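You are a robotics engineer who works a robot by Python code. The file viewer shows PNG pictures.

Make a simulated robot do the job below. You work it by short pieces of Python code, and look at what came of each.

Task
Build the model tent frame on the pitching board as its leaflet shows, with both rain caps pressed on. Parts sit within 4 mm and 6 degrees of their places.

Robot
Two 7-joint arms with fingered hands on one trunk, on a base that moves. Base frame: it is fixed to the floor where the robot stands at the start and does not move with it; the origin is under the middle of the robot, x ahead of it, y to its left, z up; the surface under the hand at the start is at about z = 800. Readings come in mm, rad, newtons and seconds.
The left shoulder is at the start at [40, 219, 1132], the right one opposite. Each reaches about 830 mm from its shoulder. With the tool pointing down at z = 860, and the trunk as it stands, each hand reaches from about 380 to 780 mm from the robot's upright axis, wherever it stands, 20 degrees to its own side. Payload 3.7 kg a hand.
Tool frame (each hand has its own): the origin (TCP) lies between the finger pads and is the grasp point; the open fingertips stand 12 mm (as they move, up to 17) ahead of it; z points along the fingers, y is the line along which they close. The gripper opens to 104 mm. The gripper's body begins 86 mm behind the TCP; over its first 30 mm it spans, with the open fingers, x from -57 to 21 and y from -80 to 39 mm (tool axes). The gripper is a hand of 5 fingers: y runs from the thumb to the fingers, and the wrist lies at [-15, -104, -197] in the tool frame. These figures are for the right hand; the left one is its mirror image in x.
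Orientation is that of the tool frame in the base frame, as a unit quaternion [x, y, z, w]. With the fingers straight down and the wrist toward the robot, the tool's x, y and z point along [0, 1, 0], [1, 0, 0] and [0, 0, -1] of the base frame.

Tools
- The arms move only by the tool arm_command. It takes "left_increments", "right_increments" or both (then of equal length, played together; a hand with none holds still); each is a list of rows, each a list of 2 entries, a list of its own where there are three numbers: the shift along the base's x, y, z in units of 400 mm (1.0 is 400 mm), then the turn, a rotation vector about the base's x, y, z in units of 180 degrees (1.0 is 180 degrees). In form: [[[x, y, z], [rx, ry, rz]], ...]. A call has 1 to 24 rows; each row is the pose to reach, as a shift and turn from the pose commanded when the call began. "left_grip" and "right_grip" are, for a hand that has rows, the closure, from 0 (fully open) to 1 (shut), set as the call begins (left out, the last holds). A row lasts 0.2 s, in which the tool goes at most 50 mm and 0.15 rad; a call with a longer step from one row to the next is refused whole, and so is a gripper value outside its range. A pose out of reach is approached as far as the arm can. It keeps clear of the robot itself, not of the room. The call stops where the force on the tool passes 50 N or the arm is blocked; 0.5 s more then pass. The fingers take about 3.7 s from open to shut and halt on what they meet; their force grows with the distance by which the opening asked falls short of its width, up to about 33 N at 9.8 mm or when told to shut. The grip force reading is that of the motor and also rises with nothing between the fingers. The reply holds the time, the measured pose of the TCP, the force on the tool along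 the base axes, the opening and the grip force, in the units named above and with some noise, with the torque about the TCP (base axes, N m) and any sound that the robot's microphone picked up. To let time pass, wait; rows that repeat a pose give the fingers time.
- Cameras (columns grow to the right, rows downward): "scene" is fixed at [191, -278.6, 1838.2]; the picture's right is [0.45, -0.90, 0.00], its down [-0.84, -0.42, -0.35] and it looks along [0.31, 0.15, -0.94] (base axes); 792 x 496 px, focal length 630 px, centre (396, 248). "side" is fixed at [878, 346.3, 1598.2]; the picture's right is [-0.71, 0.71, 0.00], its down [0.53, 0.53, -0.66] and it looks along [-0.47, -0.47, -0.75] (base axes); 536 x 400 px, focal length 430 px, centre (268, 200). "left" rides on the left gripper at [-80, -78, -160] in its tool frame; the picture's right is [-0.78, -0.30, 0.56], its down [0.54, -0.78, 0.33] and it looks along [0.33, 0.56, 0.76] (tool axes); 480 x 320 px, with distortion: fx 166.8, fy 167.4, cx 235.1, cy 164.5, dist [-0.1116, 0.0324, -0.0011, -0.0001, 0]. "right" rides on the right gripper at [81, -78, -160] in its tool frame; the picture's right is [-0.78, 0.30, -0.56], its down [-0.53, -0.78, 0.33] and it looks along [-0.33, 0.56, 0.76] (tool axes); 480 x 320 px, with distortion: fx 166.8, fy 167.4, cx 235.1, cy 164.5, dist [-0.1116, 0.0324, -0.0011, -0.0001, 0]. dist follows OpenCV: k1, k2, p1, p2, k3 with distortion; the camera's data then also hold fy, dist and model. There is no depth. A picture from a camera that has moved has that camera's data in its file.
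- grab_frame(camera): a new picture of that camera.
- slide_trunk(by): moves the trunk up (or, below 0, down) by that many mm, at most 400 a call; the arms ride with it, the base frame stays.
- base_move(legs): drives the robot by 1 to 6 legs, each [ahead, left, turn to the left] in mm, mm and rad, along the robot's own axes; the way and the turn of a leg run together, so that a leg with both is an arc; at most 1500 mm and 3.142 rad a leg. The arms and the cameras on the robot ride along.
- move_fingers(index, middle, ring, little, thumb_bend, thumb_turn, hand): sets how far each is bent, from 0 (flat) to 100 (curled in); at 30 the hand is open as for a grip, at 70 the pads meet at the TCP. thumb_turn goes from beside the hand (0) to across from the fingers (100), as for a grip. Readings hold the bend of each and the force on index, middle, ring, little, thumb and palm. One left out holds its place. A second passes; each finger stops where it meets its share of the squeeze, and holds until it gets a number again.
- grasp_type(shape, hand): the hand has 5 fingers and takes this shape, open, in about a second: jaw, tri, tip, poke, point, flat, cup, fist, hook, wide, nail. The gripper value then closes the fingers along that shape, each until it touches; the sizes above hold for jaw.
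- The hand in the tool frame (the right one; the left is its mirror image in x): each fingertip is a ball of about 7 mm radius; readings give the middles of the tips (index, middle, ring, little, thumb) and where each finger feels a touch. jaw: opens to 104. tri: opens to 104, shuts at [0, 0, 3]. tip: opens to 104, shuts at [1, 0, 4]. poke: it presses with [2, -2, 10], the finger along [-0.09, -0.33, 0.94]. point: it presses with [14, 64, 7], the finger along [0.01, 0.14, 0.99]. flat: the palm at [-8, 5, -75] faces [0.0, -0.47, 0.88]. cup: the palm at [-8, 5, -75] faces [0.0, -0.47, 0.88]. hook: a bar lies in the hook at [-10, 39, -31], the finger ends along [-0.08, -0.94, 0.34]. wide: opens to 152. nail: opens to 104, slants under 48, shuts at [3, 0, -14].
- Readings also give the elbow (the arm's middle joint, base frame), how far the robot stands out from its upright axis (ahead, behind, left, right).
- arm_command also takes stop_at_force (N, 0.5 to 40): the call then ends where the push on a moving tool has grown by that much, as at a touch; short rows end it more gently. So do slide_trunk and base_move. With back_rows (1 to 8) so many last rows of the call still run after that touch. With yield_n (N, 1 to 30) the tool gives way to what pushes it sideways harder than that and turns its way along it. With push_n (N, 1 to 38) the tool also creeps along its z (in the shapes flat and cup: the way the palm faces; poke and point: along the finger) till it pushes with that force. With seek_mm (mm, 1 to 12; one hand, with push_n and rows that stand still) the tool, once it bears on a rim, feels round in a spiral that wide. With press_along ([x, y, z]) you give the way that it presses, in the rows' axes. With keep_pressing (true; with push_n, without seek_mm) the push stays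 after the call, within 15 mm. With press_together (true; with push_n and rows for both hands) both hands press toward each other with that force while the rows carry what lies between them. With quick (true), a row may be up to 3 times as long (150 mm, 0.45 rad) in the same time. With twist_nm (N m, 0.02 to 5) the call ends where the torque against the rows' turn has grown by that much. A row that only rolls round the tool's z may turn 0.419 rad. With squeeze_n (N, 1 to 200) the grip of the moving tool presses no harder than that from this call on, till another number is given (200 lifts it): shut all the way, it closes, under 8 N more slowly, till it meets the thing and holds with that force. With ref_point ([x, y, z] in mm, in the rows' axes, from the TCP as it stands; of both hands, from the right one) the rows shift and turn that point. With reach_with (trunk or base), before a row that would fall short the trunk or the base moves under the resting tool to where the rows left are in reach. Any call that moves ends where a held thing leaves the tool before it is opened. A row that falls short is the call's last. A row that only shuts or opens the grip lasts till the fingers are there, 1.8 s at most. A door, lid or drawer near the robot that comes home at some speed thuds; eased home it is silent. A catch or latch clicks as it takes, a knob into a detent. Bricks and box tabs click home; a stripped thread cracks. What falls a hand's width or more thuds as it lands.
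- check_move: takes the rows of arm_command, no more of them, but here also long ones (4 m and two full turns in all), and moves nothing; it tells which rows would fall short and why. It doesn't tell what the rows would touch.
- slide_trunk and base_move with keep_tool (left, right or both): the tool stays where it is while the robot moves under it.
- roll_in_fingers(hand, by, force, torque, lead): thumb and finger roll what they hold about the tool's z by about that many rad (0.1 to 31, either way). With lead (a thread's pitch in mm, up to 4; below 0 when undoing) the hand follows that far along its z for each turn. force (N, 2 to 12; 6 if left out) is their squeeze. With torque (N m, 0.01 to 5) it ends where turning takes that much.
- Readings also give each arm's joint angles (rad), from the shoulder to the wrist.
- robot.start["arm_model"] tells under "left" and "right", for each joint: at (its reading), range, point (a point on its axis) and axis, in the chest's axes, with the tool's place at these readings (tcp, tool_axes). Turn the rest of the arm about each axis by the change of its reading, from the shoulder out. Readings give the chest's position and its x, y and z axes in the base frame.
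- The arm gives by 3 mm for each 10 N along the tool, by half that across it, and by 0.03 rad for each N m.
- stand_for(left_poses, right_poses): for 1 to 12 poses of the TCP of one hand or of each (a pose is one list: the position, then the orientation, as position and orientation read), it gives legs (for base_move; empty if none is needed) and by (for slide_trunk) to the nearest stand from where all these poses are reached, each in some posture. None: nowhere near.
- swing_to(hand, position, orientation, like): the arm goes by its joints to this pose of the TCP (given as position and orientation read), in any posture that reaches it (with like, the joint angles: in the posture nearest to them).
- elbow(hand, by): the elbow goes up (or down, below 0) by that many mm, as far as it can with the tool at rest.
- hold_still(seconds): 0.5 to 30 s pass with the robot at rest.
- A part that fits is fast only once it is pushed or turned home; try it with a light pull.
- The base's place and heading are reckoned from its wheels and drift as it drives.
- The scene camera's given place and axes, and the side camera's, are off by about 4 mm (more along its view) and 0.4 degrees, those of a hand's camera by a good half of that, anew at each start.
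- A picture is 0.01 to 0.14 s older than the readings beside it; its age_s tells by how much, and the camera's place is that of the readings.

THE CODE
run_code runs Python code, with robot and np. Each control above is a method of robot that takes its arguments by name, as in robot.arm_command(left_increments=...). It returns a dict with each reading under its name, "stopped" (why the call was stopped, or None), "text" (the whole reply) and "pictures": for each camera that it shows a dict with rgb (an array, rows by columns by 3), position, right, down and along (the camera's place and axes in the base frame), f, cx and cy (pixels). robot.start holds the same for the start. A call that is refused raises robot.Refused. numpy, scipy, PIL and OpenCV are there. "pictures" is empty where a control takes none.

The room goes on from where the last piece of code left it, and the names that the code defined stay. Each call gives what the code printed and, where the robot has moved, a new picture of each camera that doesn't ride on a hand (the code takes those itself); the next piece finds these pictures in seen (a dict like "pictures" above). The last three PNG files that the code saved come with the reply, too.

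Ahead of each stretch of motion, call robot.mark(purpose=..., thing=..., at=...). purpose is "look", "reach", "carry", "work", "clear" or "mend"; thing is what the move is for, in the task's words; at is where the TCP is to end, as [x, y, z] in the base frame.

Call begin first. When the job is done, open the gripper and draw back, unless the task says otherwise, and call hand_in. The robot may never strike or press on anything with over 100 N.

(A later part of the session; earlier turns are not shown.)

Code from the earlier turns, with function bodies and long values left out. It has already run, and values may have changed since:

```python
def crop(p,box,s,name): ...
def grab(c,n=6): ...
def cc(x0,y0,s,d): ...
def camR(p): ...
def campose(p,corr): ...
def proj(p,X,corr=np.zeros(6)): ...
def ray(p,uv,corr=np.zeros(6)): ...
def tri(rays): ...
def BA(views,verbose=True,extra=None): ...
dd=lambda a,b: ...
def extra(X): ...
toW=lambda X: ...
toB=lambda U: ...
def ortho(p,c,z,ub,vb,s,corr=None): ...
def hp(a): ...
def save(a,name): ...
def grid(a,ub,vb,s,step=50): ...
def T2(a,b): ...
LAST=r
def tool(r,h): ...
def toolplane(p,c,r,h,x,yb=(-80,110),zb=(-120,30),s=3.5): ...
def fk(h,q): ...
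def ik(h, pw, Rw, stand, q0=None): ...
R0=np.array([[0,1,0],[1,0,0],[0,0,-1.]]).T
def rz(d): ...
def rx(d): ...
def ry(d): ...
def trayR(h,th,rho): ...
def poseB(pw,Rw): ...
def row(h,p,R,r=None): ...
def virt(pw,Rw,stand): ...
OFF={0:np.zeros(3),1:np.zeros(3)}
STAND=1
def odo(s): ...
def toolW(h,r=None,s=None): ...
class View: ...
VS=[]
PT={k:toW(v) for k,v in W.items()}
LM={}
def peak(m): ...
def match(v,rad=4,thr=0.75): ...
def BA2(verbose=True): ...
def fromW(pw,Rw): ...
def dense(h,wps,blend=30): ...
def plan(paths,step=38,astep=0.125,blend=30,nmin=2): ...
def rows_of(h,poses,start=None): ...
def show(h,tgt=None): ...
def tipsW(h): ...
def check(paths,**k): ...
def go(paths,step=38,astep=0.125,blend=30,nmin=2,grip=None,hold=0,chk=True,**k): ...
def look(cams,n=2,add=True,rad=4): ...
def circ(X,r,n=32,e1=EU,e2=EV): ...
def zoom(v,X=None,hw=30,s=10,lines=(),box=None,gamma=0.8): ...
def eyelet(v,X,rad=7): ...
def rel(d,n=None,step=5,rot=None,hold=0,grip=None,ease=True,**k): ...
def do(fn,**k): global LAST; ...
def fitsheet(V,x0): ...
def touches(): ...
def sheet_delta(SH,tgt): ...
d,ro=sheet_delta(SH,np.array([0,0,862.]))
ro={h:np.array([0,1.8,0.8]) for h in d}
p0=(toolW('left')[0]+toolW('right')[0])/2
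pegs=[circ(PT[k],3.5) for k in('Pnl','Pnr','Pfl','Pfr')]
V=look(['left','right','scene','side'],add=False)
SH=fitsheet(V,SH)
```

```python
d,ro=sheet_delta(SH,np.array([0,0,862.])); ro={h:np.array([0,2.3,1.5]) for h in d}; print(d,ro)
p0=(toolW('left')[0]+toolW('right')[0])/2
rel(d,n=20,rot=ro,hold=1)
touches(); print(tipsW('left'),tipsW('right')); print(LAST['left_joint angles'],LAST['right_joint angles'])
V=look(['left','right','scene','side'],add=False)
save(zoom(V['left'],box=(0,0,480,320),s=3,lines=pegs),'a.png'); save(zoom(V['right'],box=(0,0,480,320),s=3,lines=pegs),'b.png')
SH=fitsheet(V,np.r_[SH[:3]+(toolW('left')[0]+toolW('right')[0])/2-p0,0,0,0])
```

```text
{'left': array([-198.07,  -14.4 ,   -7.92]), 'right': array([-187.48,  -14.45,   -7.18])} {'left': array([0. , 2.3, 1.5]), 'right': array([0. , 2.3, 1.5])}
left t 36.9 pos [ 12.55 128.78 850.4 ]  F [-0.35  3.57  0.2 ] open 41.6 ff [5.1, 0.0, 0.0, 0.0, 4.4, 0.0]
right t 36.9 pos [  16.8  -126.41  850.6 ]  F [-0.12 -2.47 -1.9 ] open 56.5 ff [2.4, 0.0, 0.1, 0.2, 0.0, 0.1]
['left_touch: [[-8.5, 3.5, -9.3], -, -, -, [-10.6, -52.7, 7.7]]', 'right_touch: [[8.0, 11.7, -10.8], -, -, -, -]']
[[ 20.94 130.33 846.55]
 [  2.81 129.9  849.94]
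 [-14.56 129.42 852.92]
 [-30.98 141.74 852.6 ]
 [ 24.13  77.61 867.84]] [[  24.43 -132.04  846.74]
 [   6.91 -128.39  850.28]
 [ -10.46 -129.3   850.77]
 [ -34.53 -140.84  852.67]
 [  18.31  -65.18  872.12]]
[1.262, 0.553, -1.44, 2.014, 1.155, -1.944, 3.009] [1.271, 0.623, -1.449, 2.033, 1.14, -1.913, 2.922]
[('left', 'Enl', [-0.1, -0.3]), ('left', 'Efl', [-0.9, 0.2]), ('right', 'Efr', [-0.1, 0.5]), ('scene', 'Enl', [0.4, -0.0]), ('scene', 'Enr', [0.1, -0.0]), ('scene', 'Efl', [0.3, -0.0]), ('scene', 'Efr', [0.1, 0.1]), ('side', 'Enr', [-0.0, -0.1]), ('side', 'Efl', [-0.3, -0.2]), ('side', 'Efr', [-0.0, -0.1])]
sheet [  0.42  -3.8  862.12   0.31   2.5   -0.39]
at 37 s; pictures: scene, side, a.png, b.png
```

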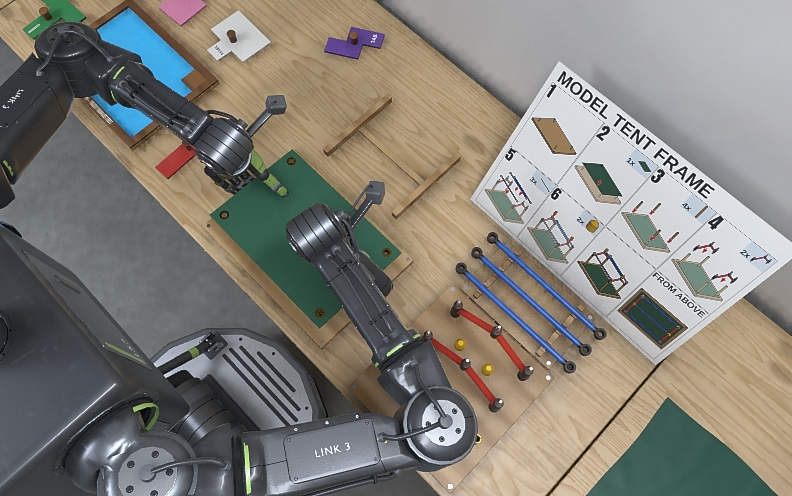

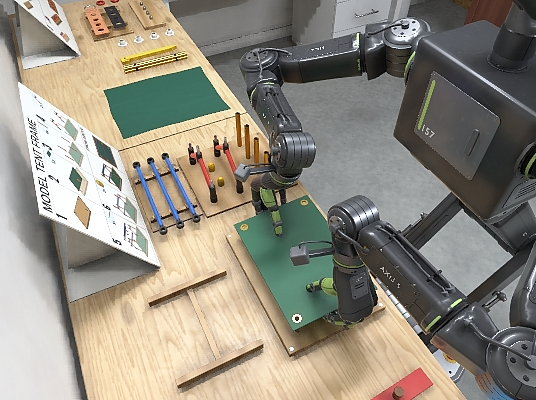

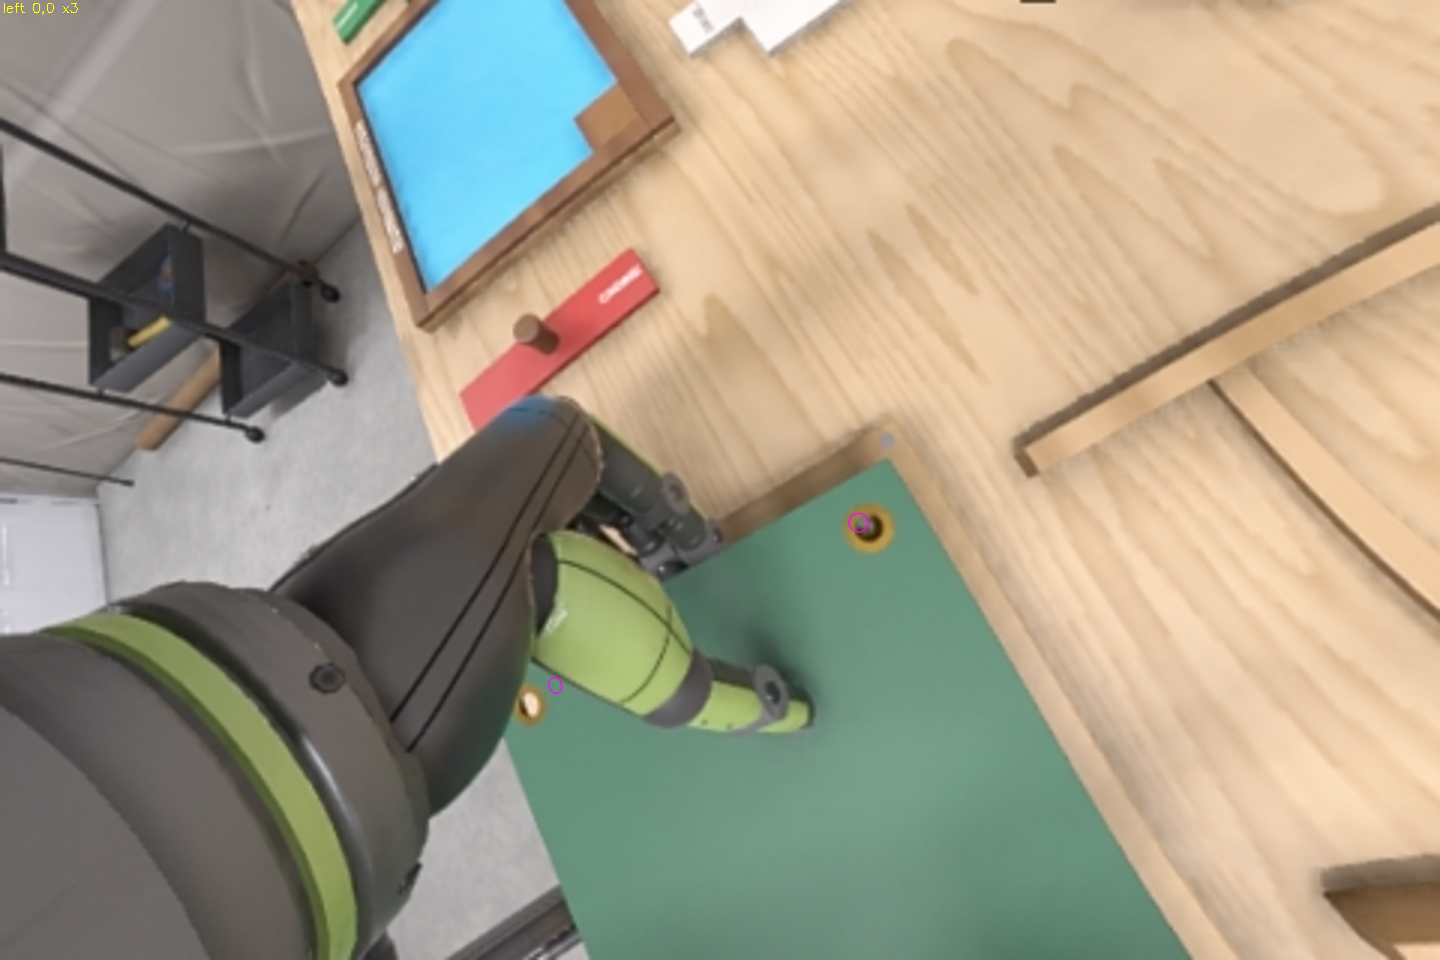

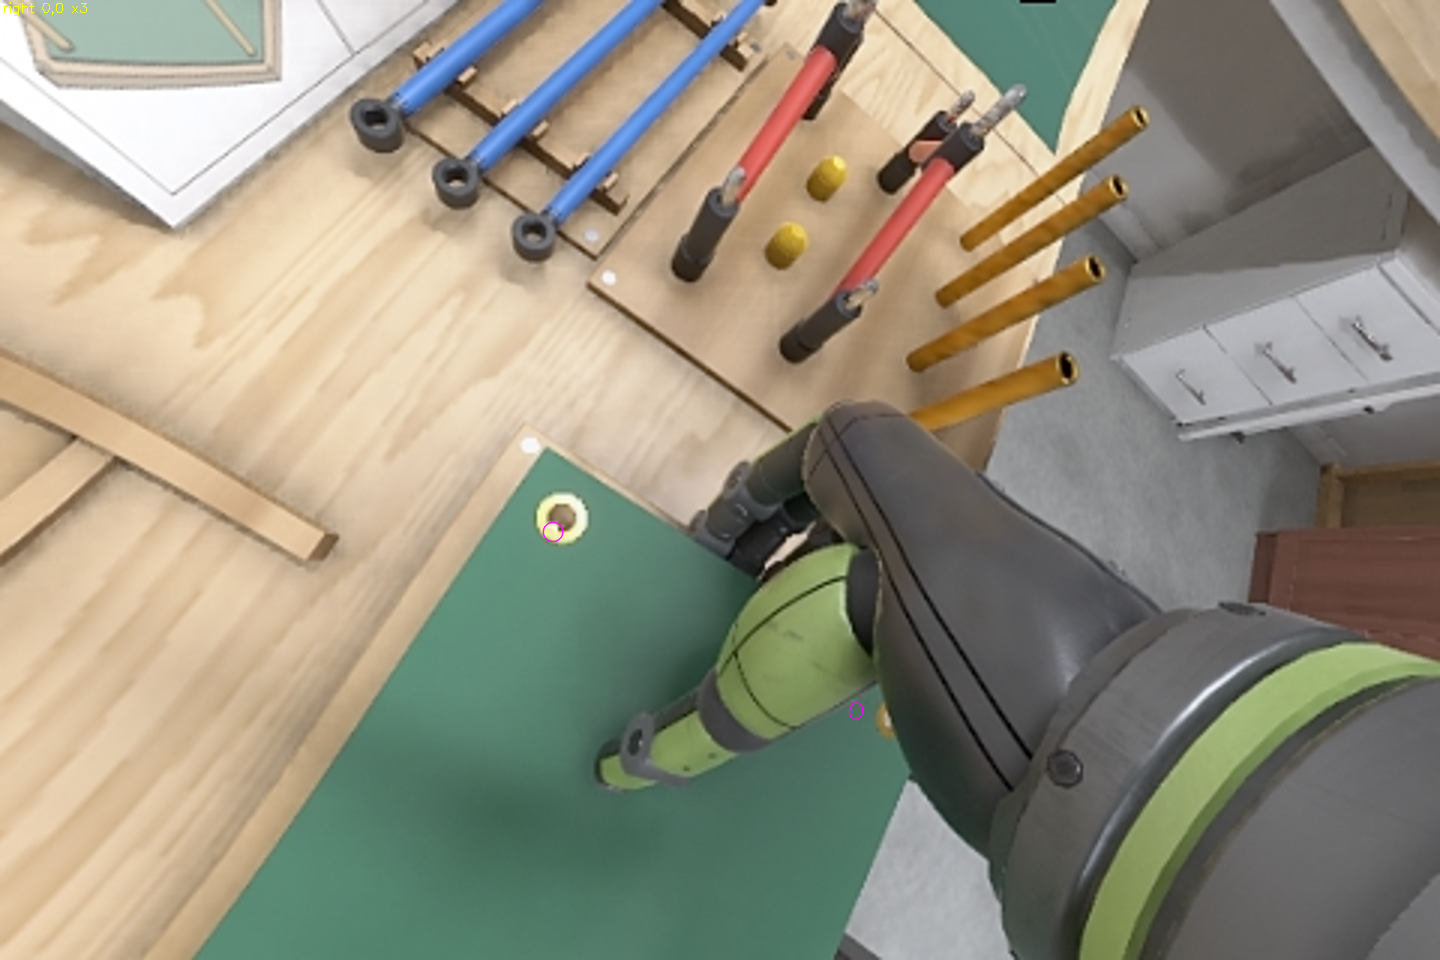

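```python
VR1=V['right']; VL1=V['left']
VR1.obs={**match(VR1),**cc(0,0,3,dict(L1=(1068,369),L2=(1096,268),L3=(1120,188),L4=(1140,119),G1m=(1020,91),G1l=(872,285),G2l=(738,173),G1r=(969,95),Bfr=(530,445),Tfl=(608,278),Knl=(591,237)))}
VS.append(VR1); BA2(2)
SH=fitsheet(V,SH)
d,ro=sheet_delta(SH,np.array([0,0,851.])); ro={h:np.array([0,-2.3,0]) for h in d}; print(d,ro)
rel(d,n=4,rot=ro)
touches(); print(tipsW('left'),tipsW('right'))
V=look(['left','right','scene','side'],add=False)
SH=fitsheet(V,[0,0,851,0,0,0])
def sheetpics():
    save(np.vstack([np.hstack([zoom(V['left'],PT['Pfl'],16,20,pegs),zoom(V['right'],PT['Pfr'],16,20,pegs)]),np.hstack([zoom(V['scene'],PT[k],10,16) for k in('Pnl','Pfl','Pfr','Pnr')])]),'a.png')
sheetpics()
```

```text
scene [-3.42 -2.47 -7.85  0.24  0.31 -0.52] sd [0.83 0.9  1.43]
side [ 2.5  -1.05 -1.26  0.65 -2.56  1.42] sd [1.07 1.27 0.97]
left [ 2.25  1.44 -1.74 -3.33  1.41 -0.31] sd [0.68 0.37 1.23]
right [-0.28 -0.36  4.83  4.96 -0.57 -3.51] sd [0.69 0.3  1.16]
off [[0.74, 0.23, -2.11], [-0.47, 4.49, -0.44]] sd [0.38 0.29 1.05] table 798.75 peg 842.87
left 1 7 med 0.07 [-0.05  0.02 -0.17 -0.39 -0.46  0.37]
right 1 14 med 0.17 [-0.    0.22  0.31 -1.19  0.02 -0.35]
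[('left', 'Enl', [-0.1, -0.3]), ('left', 'Efl', [-1.0, 0.2]), ('right', 'Efr', [-0.3, -0.1]), ('scene', 'Enl', [0.3, -0.0]), ('scene', 'Enr', [-0.0, 0.0]), ('scene', 'Efl', [0.2, -0.0]), ('scene', 'Efr', [0.0, 0.1]), ('side', 'Enr', [0.1, -0.0]), ('side', 'Efl', [-0.2, -0.1]), ('side', 'Efr', [0.0, -0.1])]
sheet [  0.26  -3.58 861.2    0.29   2.48  -0.39]
{'left': array([ -0.69,   3.61, -10.36]), 'right': array([ 1.01,  3.65, -8.86])} {'left': array([ 0. , -2.3,  0. ]), 'right': array([ 0. , -2.3,  0. ])}
left t 37.9 pos [ 11.26 132.08 838.5 ]  F [0.47 2.69 0.3 ] open 41.7 ff [5.3, 0.0, 0.0, 0.1, 4.6, 0.0]
right t 37.9 pos [  17.81 -123.36  840.5 ]  F [ 0.07 -2.09 -1.6 ] open 56.3 ff [2.6, 0.1, 0.0, 0.2, 0.0, 0.0]
['left_touch: [[-9.4, 3.9, -10.0], -, -, -, [-10.5, -51.8, 8.6]]', 'right_touch: [[8.9, 11.6, -11.0], -, -, -, -]']
[[ 19.78 133.67 834.96]
 [  1.54 133.15 837.69]
 [-15.93 132.58 840.03]
 [-32.39 144.82 839.09]
 [ 22.46  81.02 856.48]] [[  23.89 -130.4   836.35]
 [   7.94 -125.32  839.8 ]
 [  -9.44 -126.21  839.59]
 [ -33.58 -137.7   840.58]
 [  18.56  -62.03  861.77]]
[('left', 'Enl', [0.3, 0.0]), ('left', 'Efl', [-0.3, 0.0]), ('right', 'Efr', [0.0, -0.9]), ('scene', 'Enl', [-0.1, -0.3]), ('scene', 'Enr', [-0.0, -0.2]), ('scene', 'Efl', [-0.0, -0.0]), ('scene', 'Efr', [-0.1, 0.1]), ('side', 'Enr', [0.1, -0.1]), ('side', 'Efl', [0.0, -0.2]), ('side', 'Efr', [0.2, 0.3])]
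sheet [ -1.03   0.17 850.4    0.2    1.05   0.02]
at 38 s; pictures: scene, side, a.png
```

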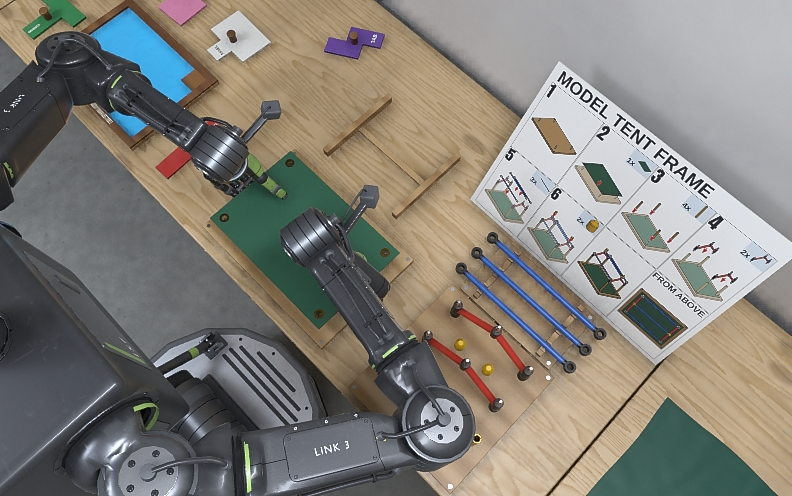

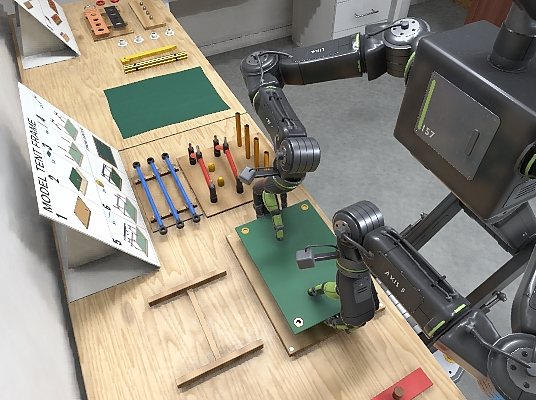

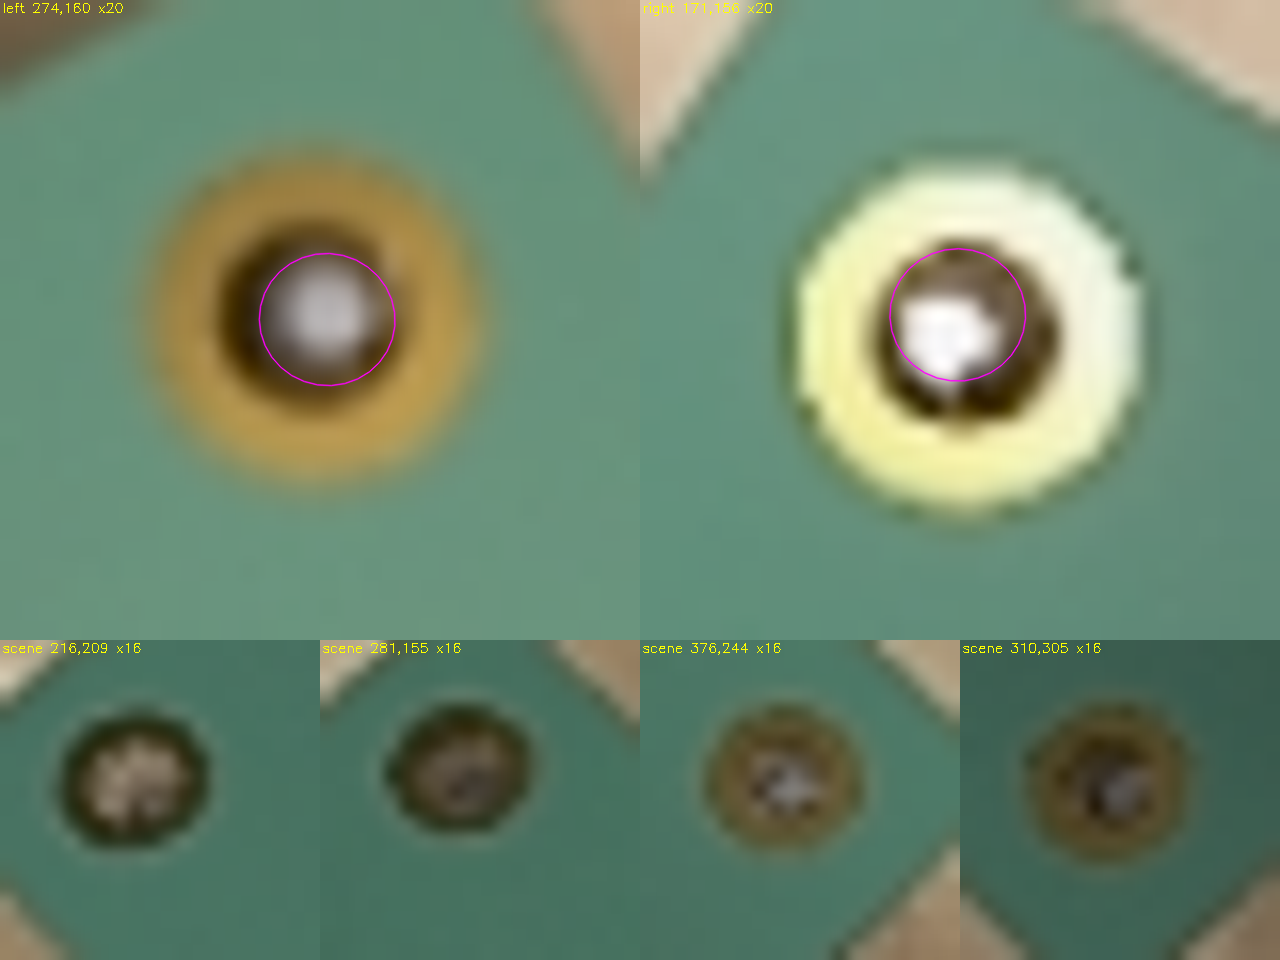

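```python
A,_=odo(STAND)
rows=[[(A.T@np.array(x)/400).tolist(),[0,0,0]] for x in([0.8,0,-2],[0.8,0,-5],[0.8,0,-8],[0.8,0,-11],[0.8,0,-13])]
do('arm_command',left_increments=rows,right_increments=rows,stop_at_force=6)
show('left');show('right');touches()
V=look(['left','right','scene','side'],add=False)
SH=fitsheet(V,[0,0,838,0,0,0]); sheetpics()
save(zoom(V['side'],box=(215,185,395,365),s=6),'b.png')
```

```text
left t 39.4 pos [ 13.35 131.83 827.7 ]  F [-0.22  1.61  1.3 ] open 41.5 ff [4.8, 0.1, 0.1, 0.0, 4.1, 0.0]
right t 39.4 pos [  18.92 -122.56  827.1 ]  F [-0.19 -2.28 -0.4 ] open 56.3 ff [2.6, 0.1, 0.0, 0.1, 0.0, 0.0]
['left_touch: [[-9.3, 4.5, -8.8], -, -, -, [-11.8, -52.4, 9.1]]', 'right_touch: [[8.3, 12.2, -10.0], -, -, -, -]']
[('left', 'Enl', [0.2, 0.3]), ('left', 'Efl', [-0.4, 0.4]), ('right', 'Efr', [-0.1, 0.0]), ('scene', 'Enl', [0.2, -0.2]), ('scene', 'Enr', [-0.2, -0.2]), ('scene', 'Efl', [0.1, -0.1]), ('scene', 'Efr', [-0.1, -0.1]), ('side', 'Enr', [0.1, 0.1]), ('side', 'Efl', [-0.2, -0.0]), ('side', 'Efr', [0.0, 0.1])]
sheet [  0.71   0.13 837.93   0.45   1.27  -0.21]
at 39 s; pictures: scene, side, a.png, b.png
```

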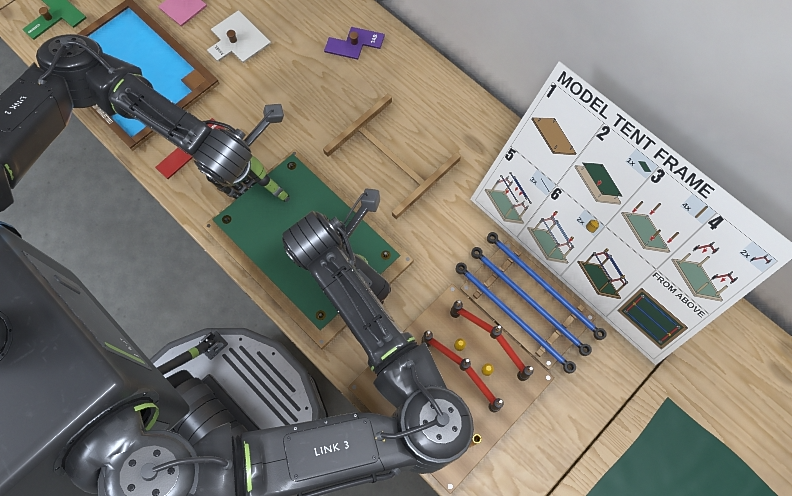

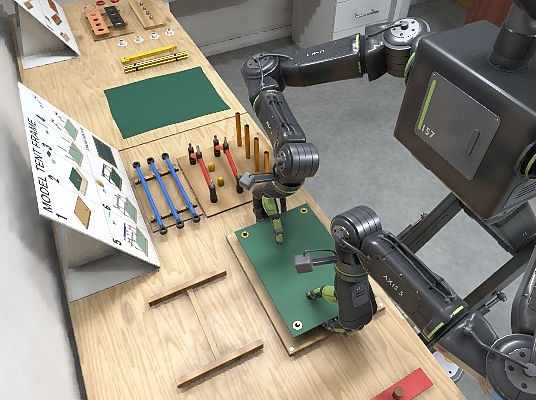

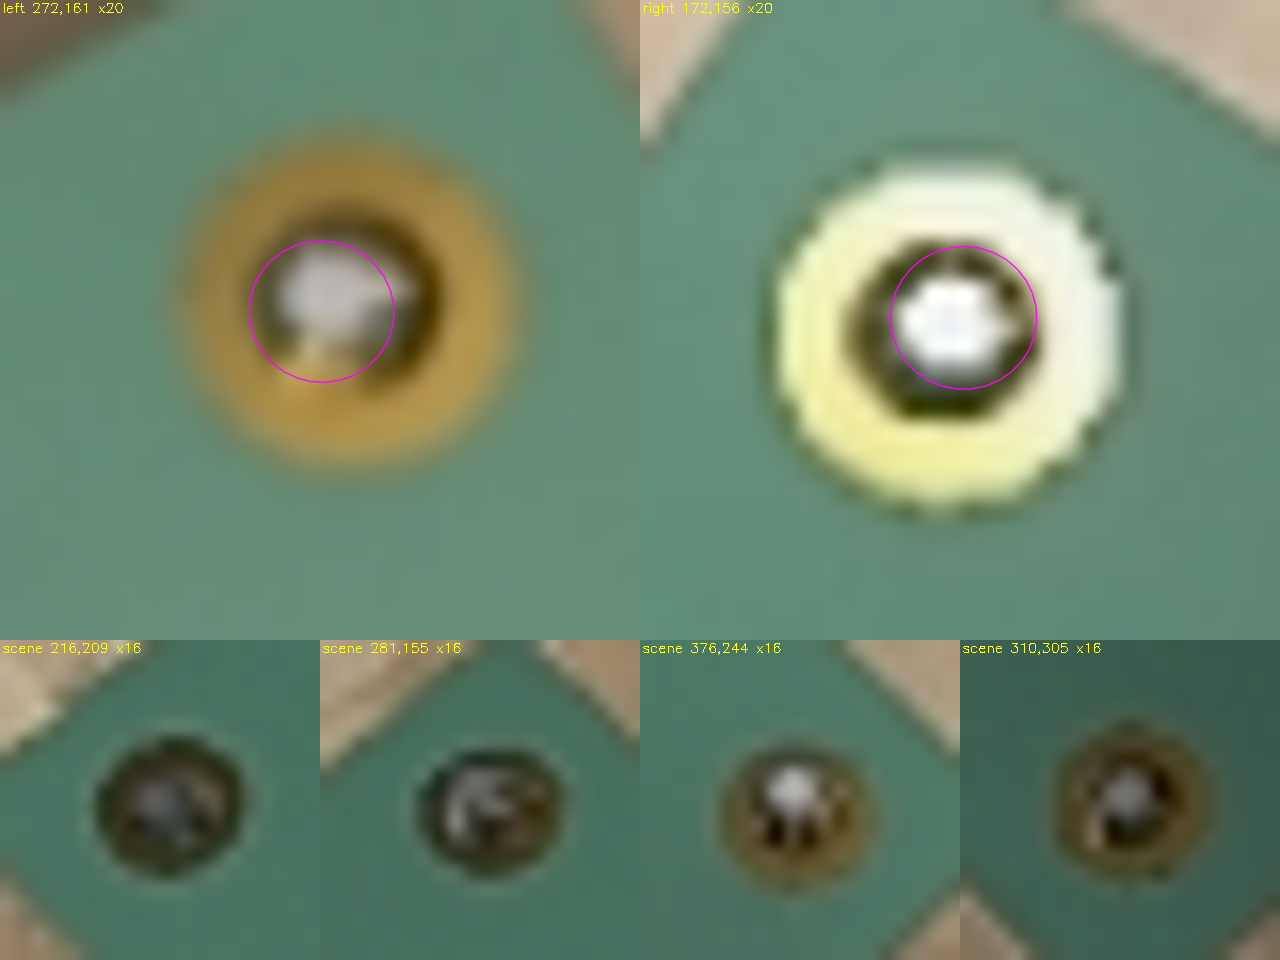

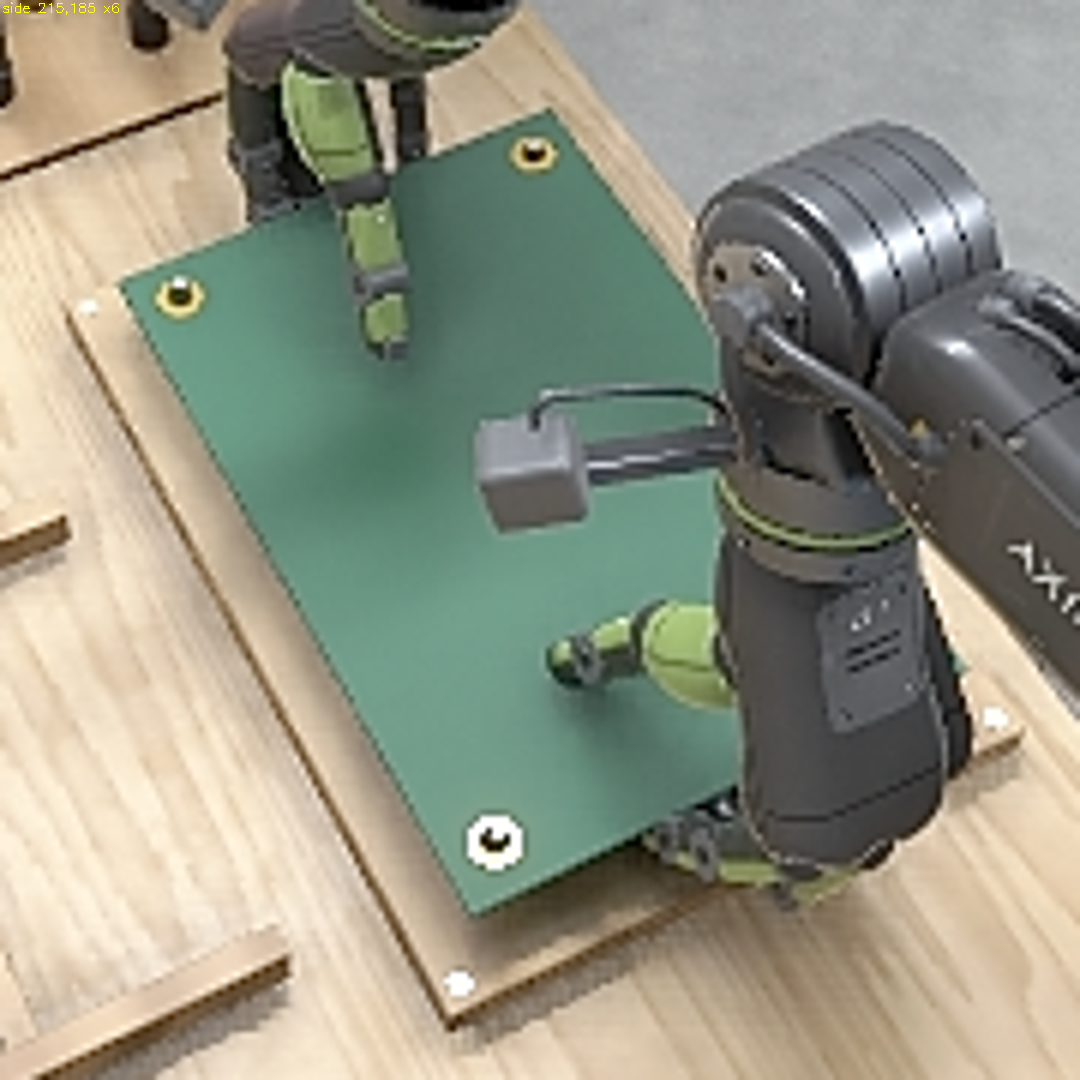

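```python
robot.mark(purpose='clear',thing='groundsheet',at=toB([13,156,827]).tolist())
rel({'left':[0,23,-1],'right':[0,-30,-1]},step=5)
touches(); print(tipsW('left'),tipsW('right'))
V=look(['left','right','scene','side'],add=False)
save(zoom(V['side'],box=(215,185,395,365),s=6),'b.png')
SH=fitsheet(V,[0,0,817,0,0,0])
```

```text
STOPPED: stopped in row 7 (left hand): the held thing left the tool; the commanded pose is now the measured one
>> stopped in row 7 (left hand): the held thing left the tool; the commanded pose is now the measured one
left t 41.1 pos [ 13.13 153.59 826.5 ]  F [ 0.48 -0.79 -0.4 ] open 45.5 ff [0.0, 0.0, 0.1, 0.0, 0.0, 0.0]
right t 41.1 pos [  17.69 -149.44  826.6 ]  F [0.47 0.16 0.6 ] open 54.0 ff [0.1, 0.1, 0.0, 0.0, 0.0, 0.0]
[]
[[ 18.98 150.33 827.09]
 [  3.4  154.68 825.71]
 [-14.06 154.12 828.06]
 [-30.5  166.39 827.23]
 [ 26.89  94.41 849.8 ]] [[  24.34 -153.34  824.82]
 [   7.81 -151.39  825.86]
 [ -10.24 -151.42  827.8 ]
 [ -33.66 -164.45  827.3 ]
 [  18.52  -88.14  847.93]]
[('left', 'Enl', [0.6, 0.4]), ('left', 'Efl', [0.3, -0.7]), ('right', 'Enr', [0.0, -1.3]), ('right', 'Efr', [0.2, -1.1]), ('scene', 'Enl', [-0.2, 0.0]), ('scene', 'Enr', [-0.2, -0.2]), ('scene', 'Efl', [-1.1, -0.2]), ('scene', 'Efr', [-0.5, 0.0]), ('side', 'Enr', [0.2, -0.3]), ('side', 'Efl', [0.5, 0.5]), ('side', 'Efr', [0.2, 0.0])]
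sheet [  0.27   0.37 817.53  -0.12   0.07   0.16]
at 41 s; pictures: scene, side, b.png
```

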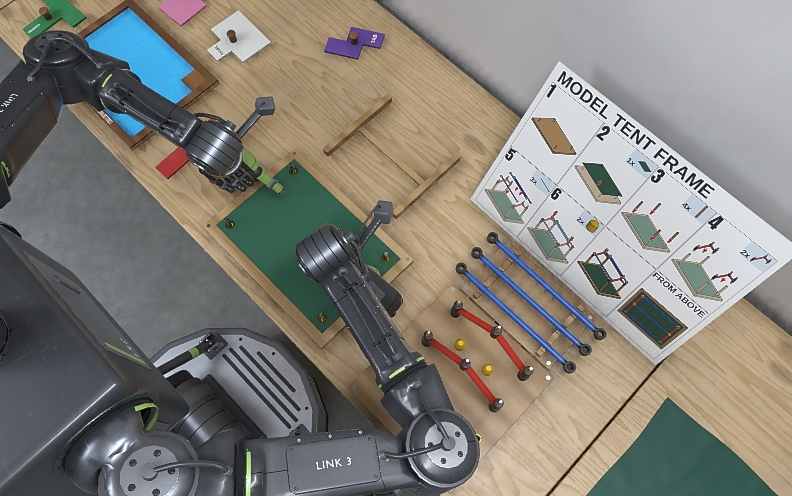

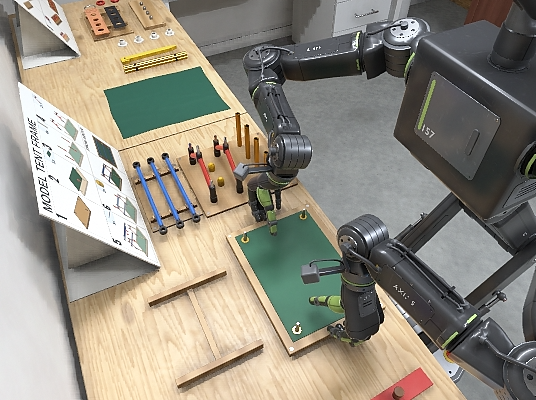

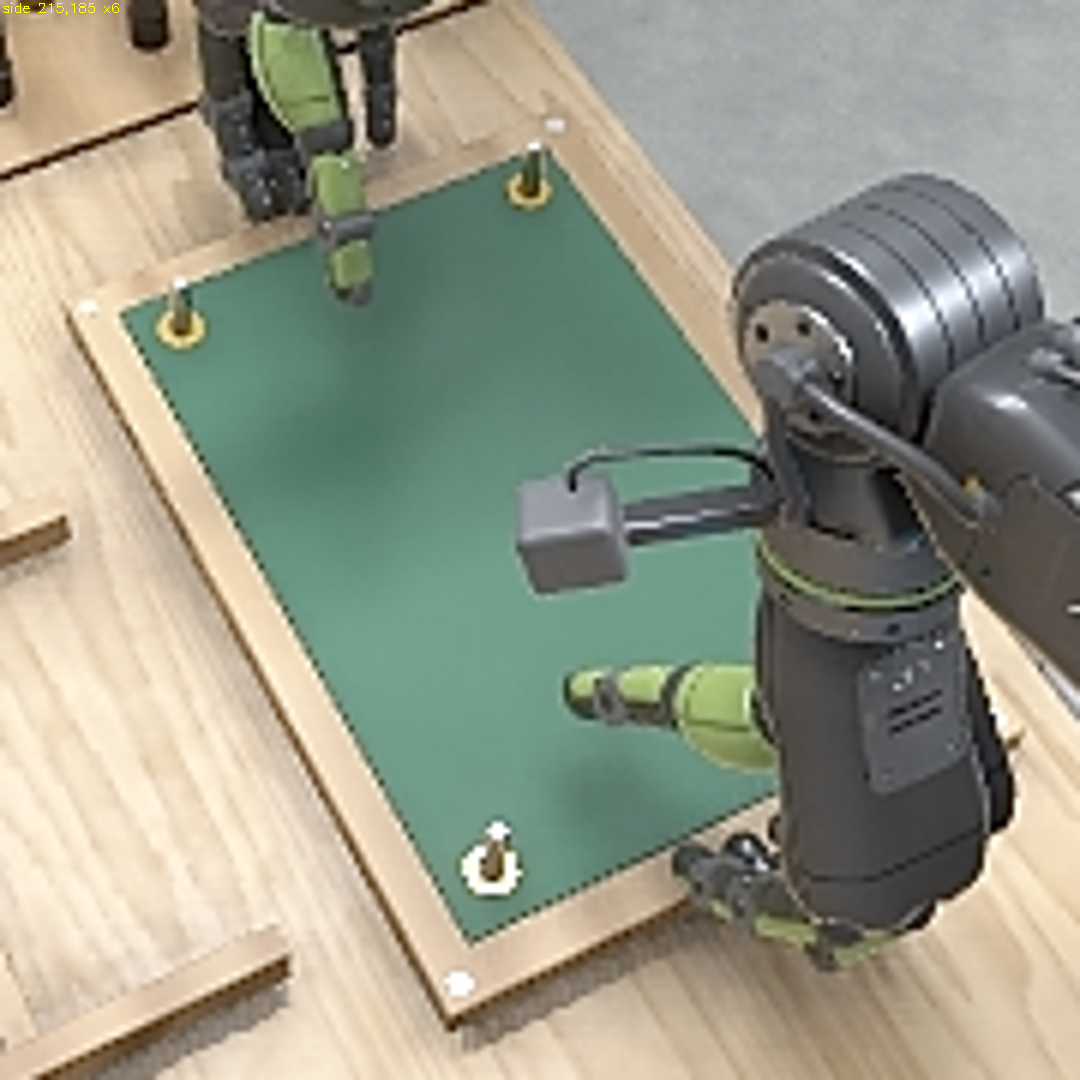

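```python
save(zoom(VR1,box=(110,0,390,150),s=5.5),'a.png')
VR0=[v for v in VS if v.c=='right'][2]
save(zoom(VR0,box=(240,20,480,200),s=6),'b.png')
Rd=lambda y: rz(y)@R0
seqs=[[([0,-200,1000],-40),([-48,-429,980],0),([-48,-429,905],0),([-48,-429,1060],0),([75,120,980],20),([75,120,915],20),([-48,-316,980],0),([-48,-316,905],0),([-48,-261,905],0),([-48,-261,980],0),([-75,-120,980],0),([-75,-120,915],0)],
[([0,-200,1000],-40),([22,-345,890],0),([22,-345,1040],0),([0,120,1040],90),([0,120,990],90),([0,-120,1040],90),([0,-120,990],90)],
[([0,-200,1000],-40),([233,-345,820],0),([200,-345,1060],0),([75,0,1060],0),([75,0,960],0),([-75,0,1060],0),([-75,0,960],0),([56,-313,818],0),([56,-313,1060],0),([0,120,1020],20),([0,-120,1020],0)]]
for stand in [(-395,10,0,1132),(-460,-70,0,1132),(-470,-90,5,1132)]:
    print(stand)
    for sq in seqs:
        print(robot.check_move(left_increments=[row('left',*virt([-50,330,1000],Rd(-45),stand))]*len(sq),right_increments=[row('right',*virt(p,Rd(y),stand)) for p,y in sq])['text'].split('left fingertips')[0].strip())
```

```text
(-395, 10, 0, 1132)
right hand would fall short: row 9, 10, 11, 12 (row 9: joint 4 at its end (1 is at the shoulder); short by 19.0 mm and 0.0 rad; the last pose is in reach with the trunk moved by -150.0 mm; with reach_with the robot looks for a place from which the rows are in reach)
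every row is in reach
every row is in reach
(-460, -70, 0, 1132)
every row is in reach
every row is in reach
every row is in reach
(-470, -90, 5, 1132)
every row is in reach
every row is in reach
every row is in reach
at 41 s; pictures: scene, side, a.png, b.png
```

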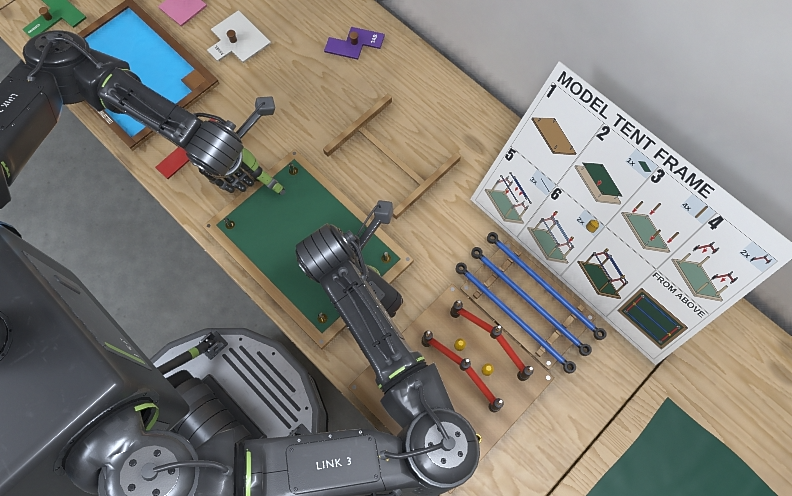

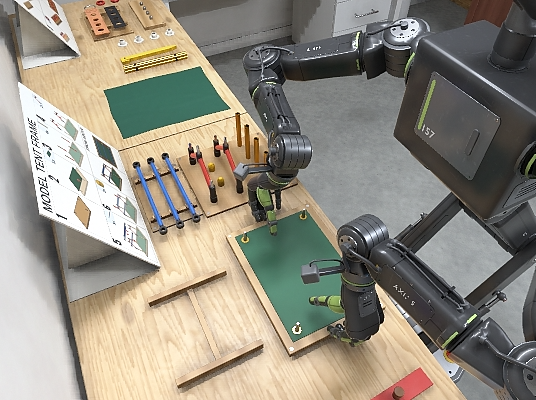

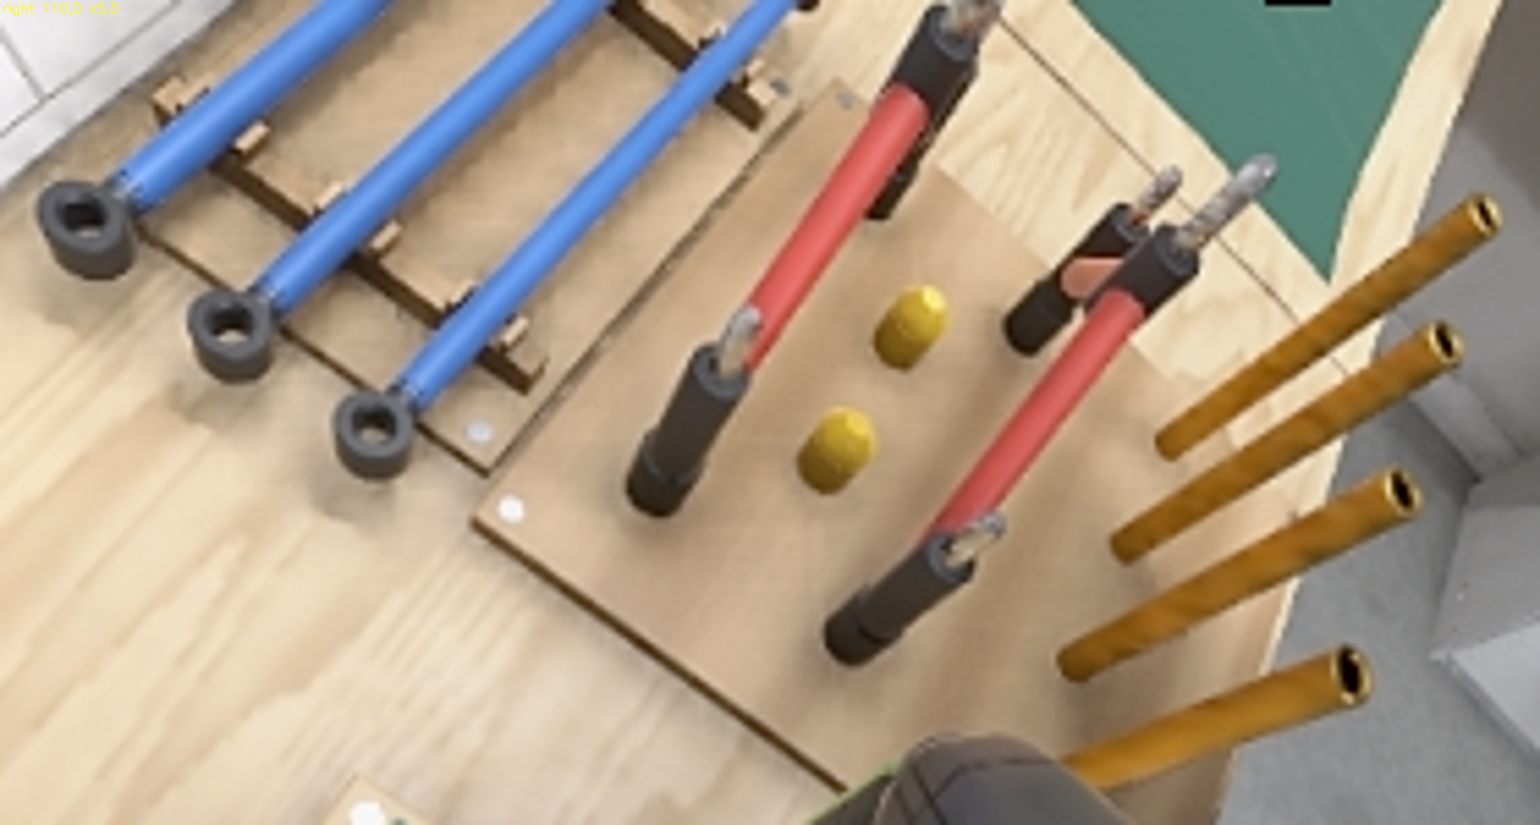

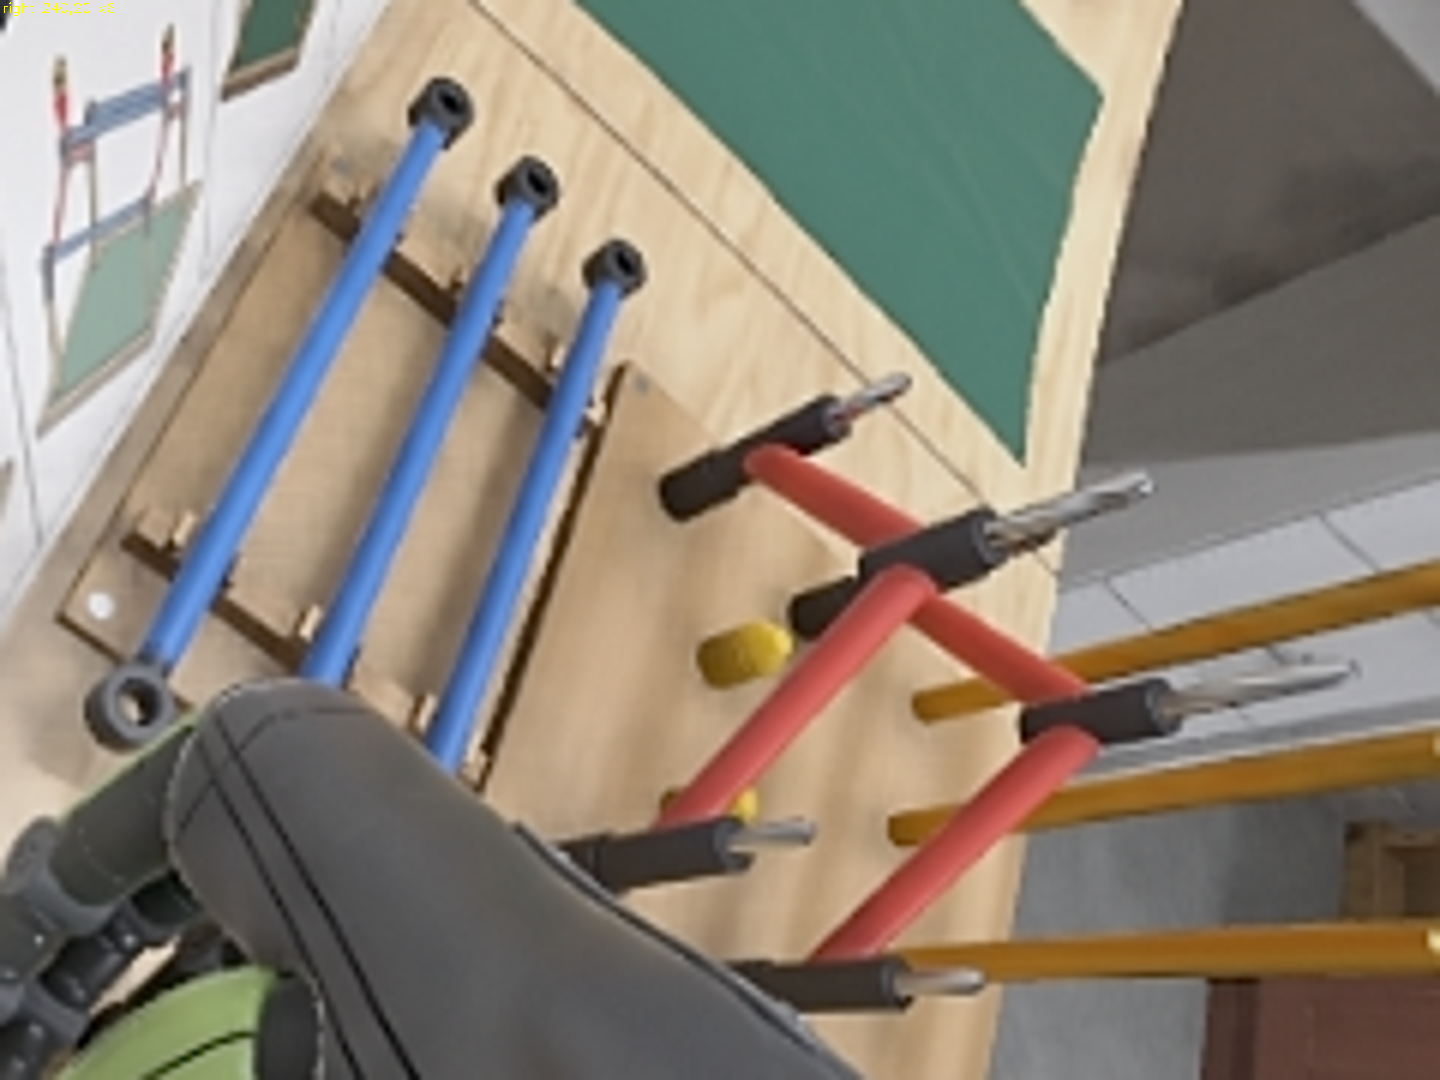

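```python
robot.mark(purpose='clear',thing='groundsheet',at=toB([17,-347,1000]).tolist())
pl_,Rl=toolW('left'); pr_,Rr=toolW('right')
paths={'left':[(pl_+[0,10,70],Rl),([15,400,1010],Rd(-30))],'right':[(pr_+[0,0,60],Rr),([17,-175,990],None),([17,-347,1000],Rd(0))]}
assert check(paths,blend=50,astep=.135)
pl=plan(paths,blend=50,astep=.135); print(len(pl['left']))
do('arm_command',left_increments=rows_of('left',pl['left']),right_increments=rows_of('right',pl['right']),left_grip=0.0)
show('left',pl['left'][-1]); show('right',pl['right'][-1])
assert not LAST['stopped']
V=look(['left','right'])
robot.mark(purpose='reach',thing='first leg of the tent frame',at=toB([-48,-427,888]).tolist())
do('base_move',legs=[[-65,-80,0]])
do('grasp_type',shape='tri',hand='right')
OFF[2]=OFF[1].copy(); STAND=2
V=look(['left','right'],rad=10)
for v in V.values(): v.obs={k:o for k,o in v.obs.items() if LM[k][3]}
BA2(0)
for v in V.values(): v.obs=match(v)
BA2(4)
print(LAST['text']); show('left'); show('right')
save(zoom(V['left'],box=(0,0,480,320),s=3,lines=pegs),'a.png'); save(zoom(V['right'],box=(0,0,480,320),s=3,lines=[circ(PT[k],6.5) for k in('L1','L2','L3','L4')]),'b.png')
```

```text
19
left t 46.1 pos [  16.07  400.51 1010.1 ] err [1.07 0.51 0.1 ] rot [-0.25 -0.06  0.1 ] F [ 0.35 -0.41  0.4 ] open 39.7 ff [0.0, 0.1, 0.0, 0.0, 0.1, 0.0]
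right t 46.1 pos [  16.74 -346.87 1000.3 ] err [-0.26  0.13  0.3 ] rot [ 0.01  0.41 -0.29] F [-0.13  0.38  0.1 ] open 54.0 ff [0.0, 0.0, 0.0, 0.0, 0.1, 0.0]
scene [-3.33 -2.38 -8.01  0.21  0.23  0.1 ] sd [0.79 0.86 1.34]
side [ 1.87 -1.18 -1.2   0.92 -1.82  1.59] sd [0.94 1.18 0.94]
left [ 2.26  1.34 -1.99 -3.75  1.6   0.3 ] sd [0.61 0.31 1.11]
right [-0.04 -0.28  4.57  4.78 -0.49 -2.41] sd [0.62 0.25 1.06]
off [[0.8, 0.38, -1.48], [-0.48, 4.32, 0.54], [-0.13, 1.59, -0.69]] sd [0.43 0.33 1.01] table 799.23 peg 843.26
left 1 6 med 0.06 [ 0.07 -0.03 -0.01 -0.07  0.42  0.07]
right 1 39 med 0.04 [ 0.04  0.05 -0.02  0.14  0.06 -0.06]
left 2 9 med 0.08 [-0.    0.1   0.01 -0.96 -0.2  -0.42]
right 2 38 med 0.04 [ 0.14 -0.02 -0.05  0.17  0.68  1.38]
time_s: 48.6
left_position: [529.5, 354.2, 1010.7]
left_orientation: [0.935, 0.355, 0.0, 0.001]
left_force: [-0.3, 0.4, -0.2]
left_ft_torque: [0.01, -0.02, 0.0]
left_opening: 39.7
left_finger_force: 0.1
left_shape: hook
left_bend: [59.0, 52.0, 59.0, 68.0, 75.0, 14.0]
left_finger forces: [0.0, 0.1, 0.0, 0.1, 0.0, 0.1]
left_fingertips: [[-8.1, 33.6, -16.3], [11.6, 37.1, -11.7], [28.7, 31.5, -15.8], [46.5, 20.7, -31.3], [-49.4, 47.9, -40.0]]
left_joint angles: [1.614, 1.583, -1.365, 1.936, 1.766, -1.162, -0.166]
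left_elbow: [236.9, 607.3, 1136.9]
right_position: [292.1, -353.9, 1000.4]
right_orientation: [0.812, 0.584, 0.0, -0.003]
right_force: [-0.2, -0.7, 0.3]
right_ft_torque: [-0.02, 0.0, 0.02]
right_opening: 104.1
right_finger_force: 0.1
right_shape: tri
right_bend: [30.0, 32.0, 93.0, 93.0, 33.0, 97.0]
right_finger forces: [0.0, 0.0, 0.1, 0.0, 0.0, 0.0]
right_fingertips: [[9.9, 57.6, 3.2], [-8.8, 57.0, 4.9], [-24.9, -8.6, -51.9], [-35.7, -9.2, -56.4], [0.0, -60.2, 1.1]]
right_joint angles: [1.758, 1.531, -1.518, 2.183, 1.316, -1.253, 0.696]
right_elbow: [-85.6, -410.7, 1141.6]
trunk travel left (down, up): [-371.0, 101.0]
robot x, y, heading: [13.1, 113.7, -0.332]
stands out: [493.0, 363.0, 597.0, 601.0]
chest position: [15.3, 118.7, 1133.2]
chest axes: [[0.9475, -0.3198, -0.0005], [0.3198, 0.9475, -0.0002], [0.0005, 0.0001, 1.0]]
left t 48.6 pos [ -46.91  318.6  1010.7 ]  F [-0.41  0.28 -0.2 ] open 39.7 ff [0.0, 0.1, 0.0, 0.1, 0.0, 0.1]
right t 48.6 pos [ -47.34 -428.23 1000.4 ]  F [ 0.03 -0.73  0.3 ] open 104.1 ff [0.0, 0.0, 0.1, 0.0, 0.0, 0.0]
at 49 s; pictures: scene, side, a.png, b.png
```

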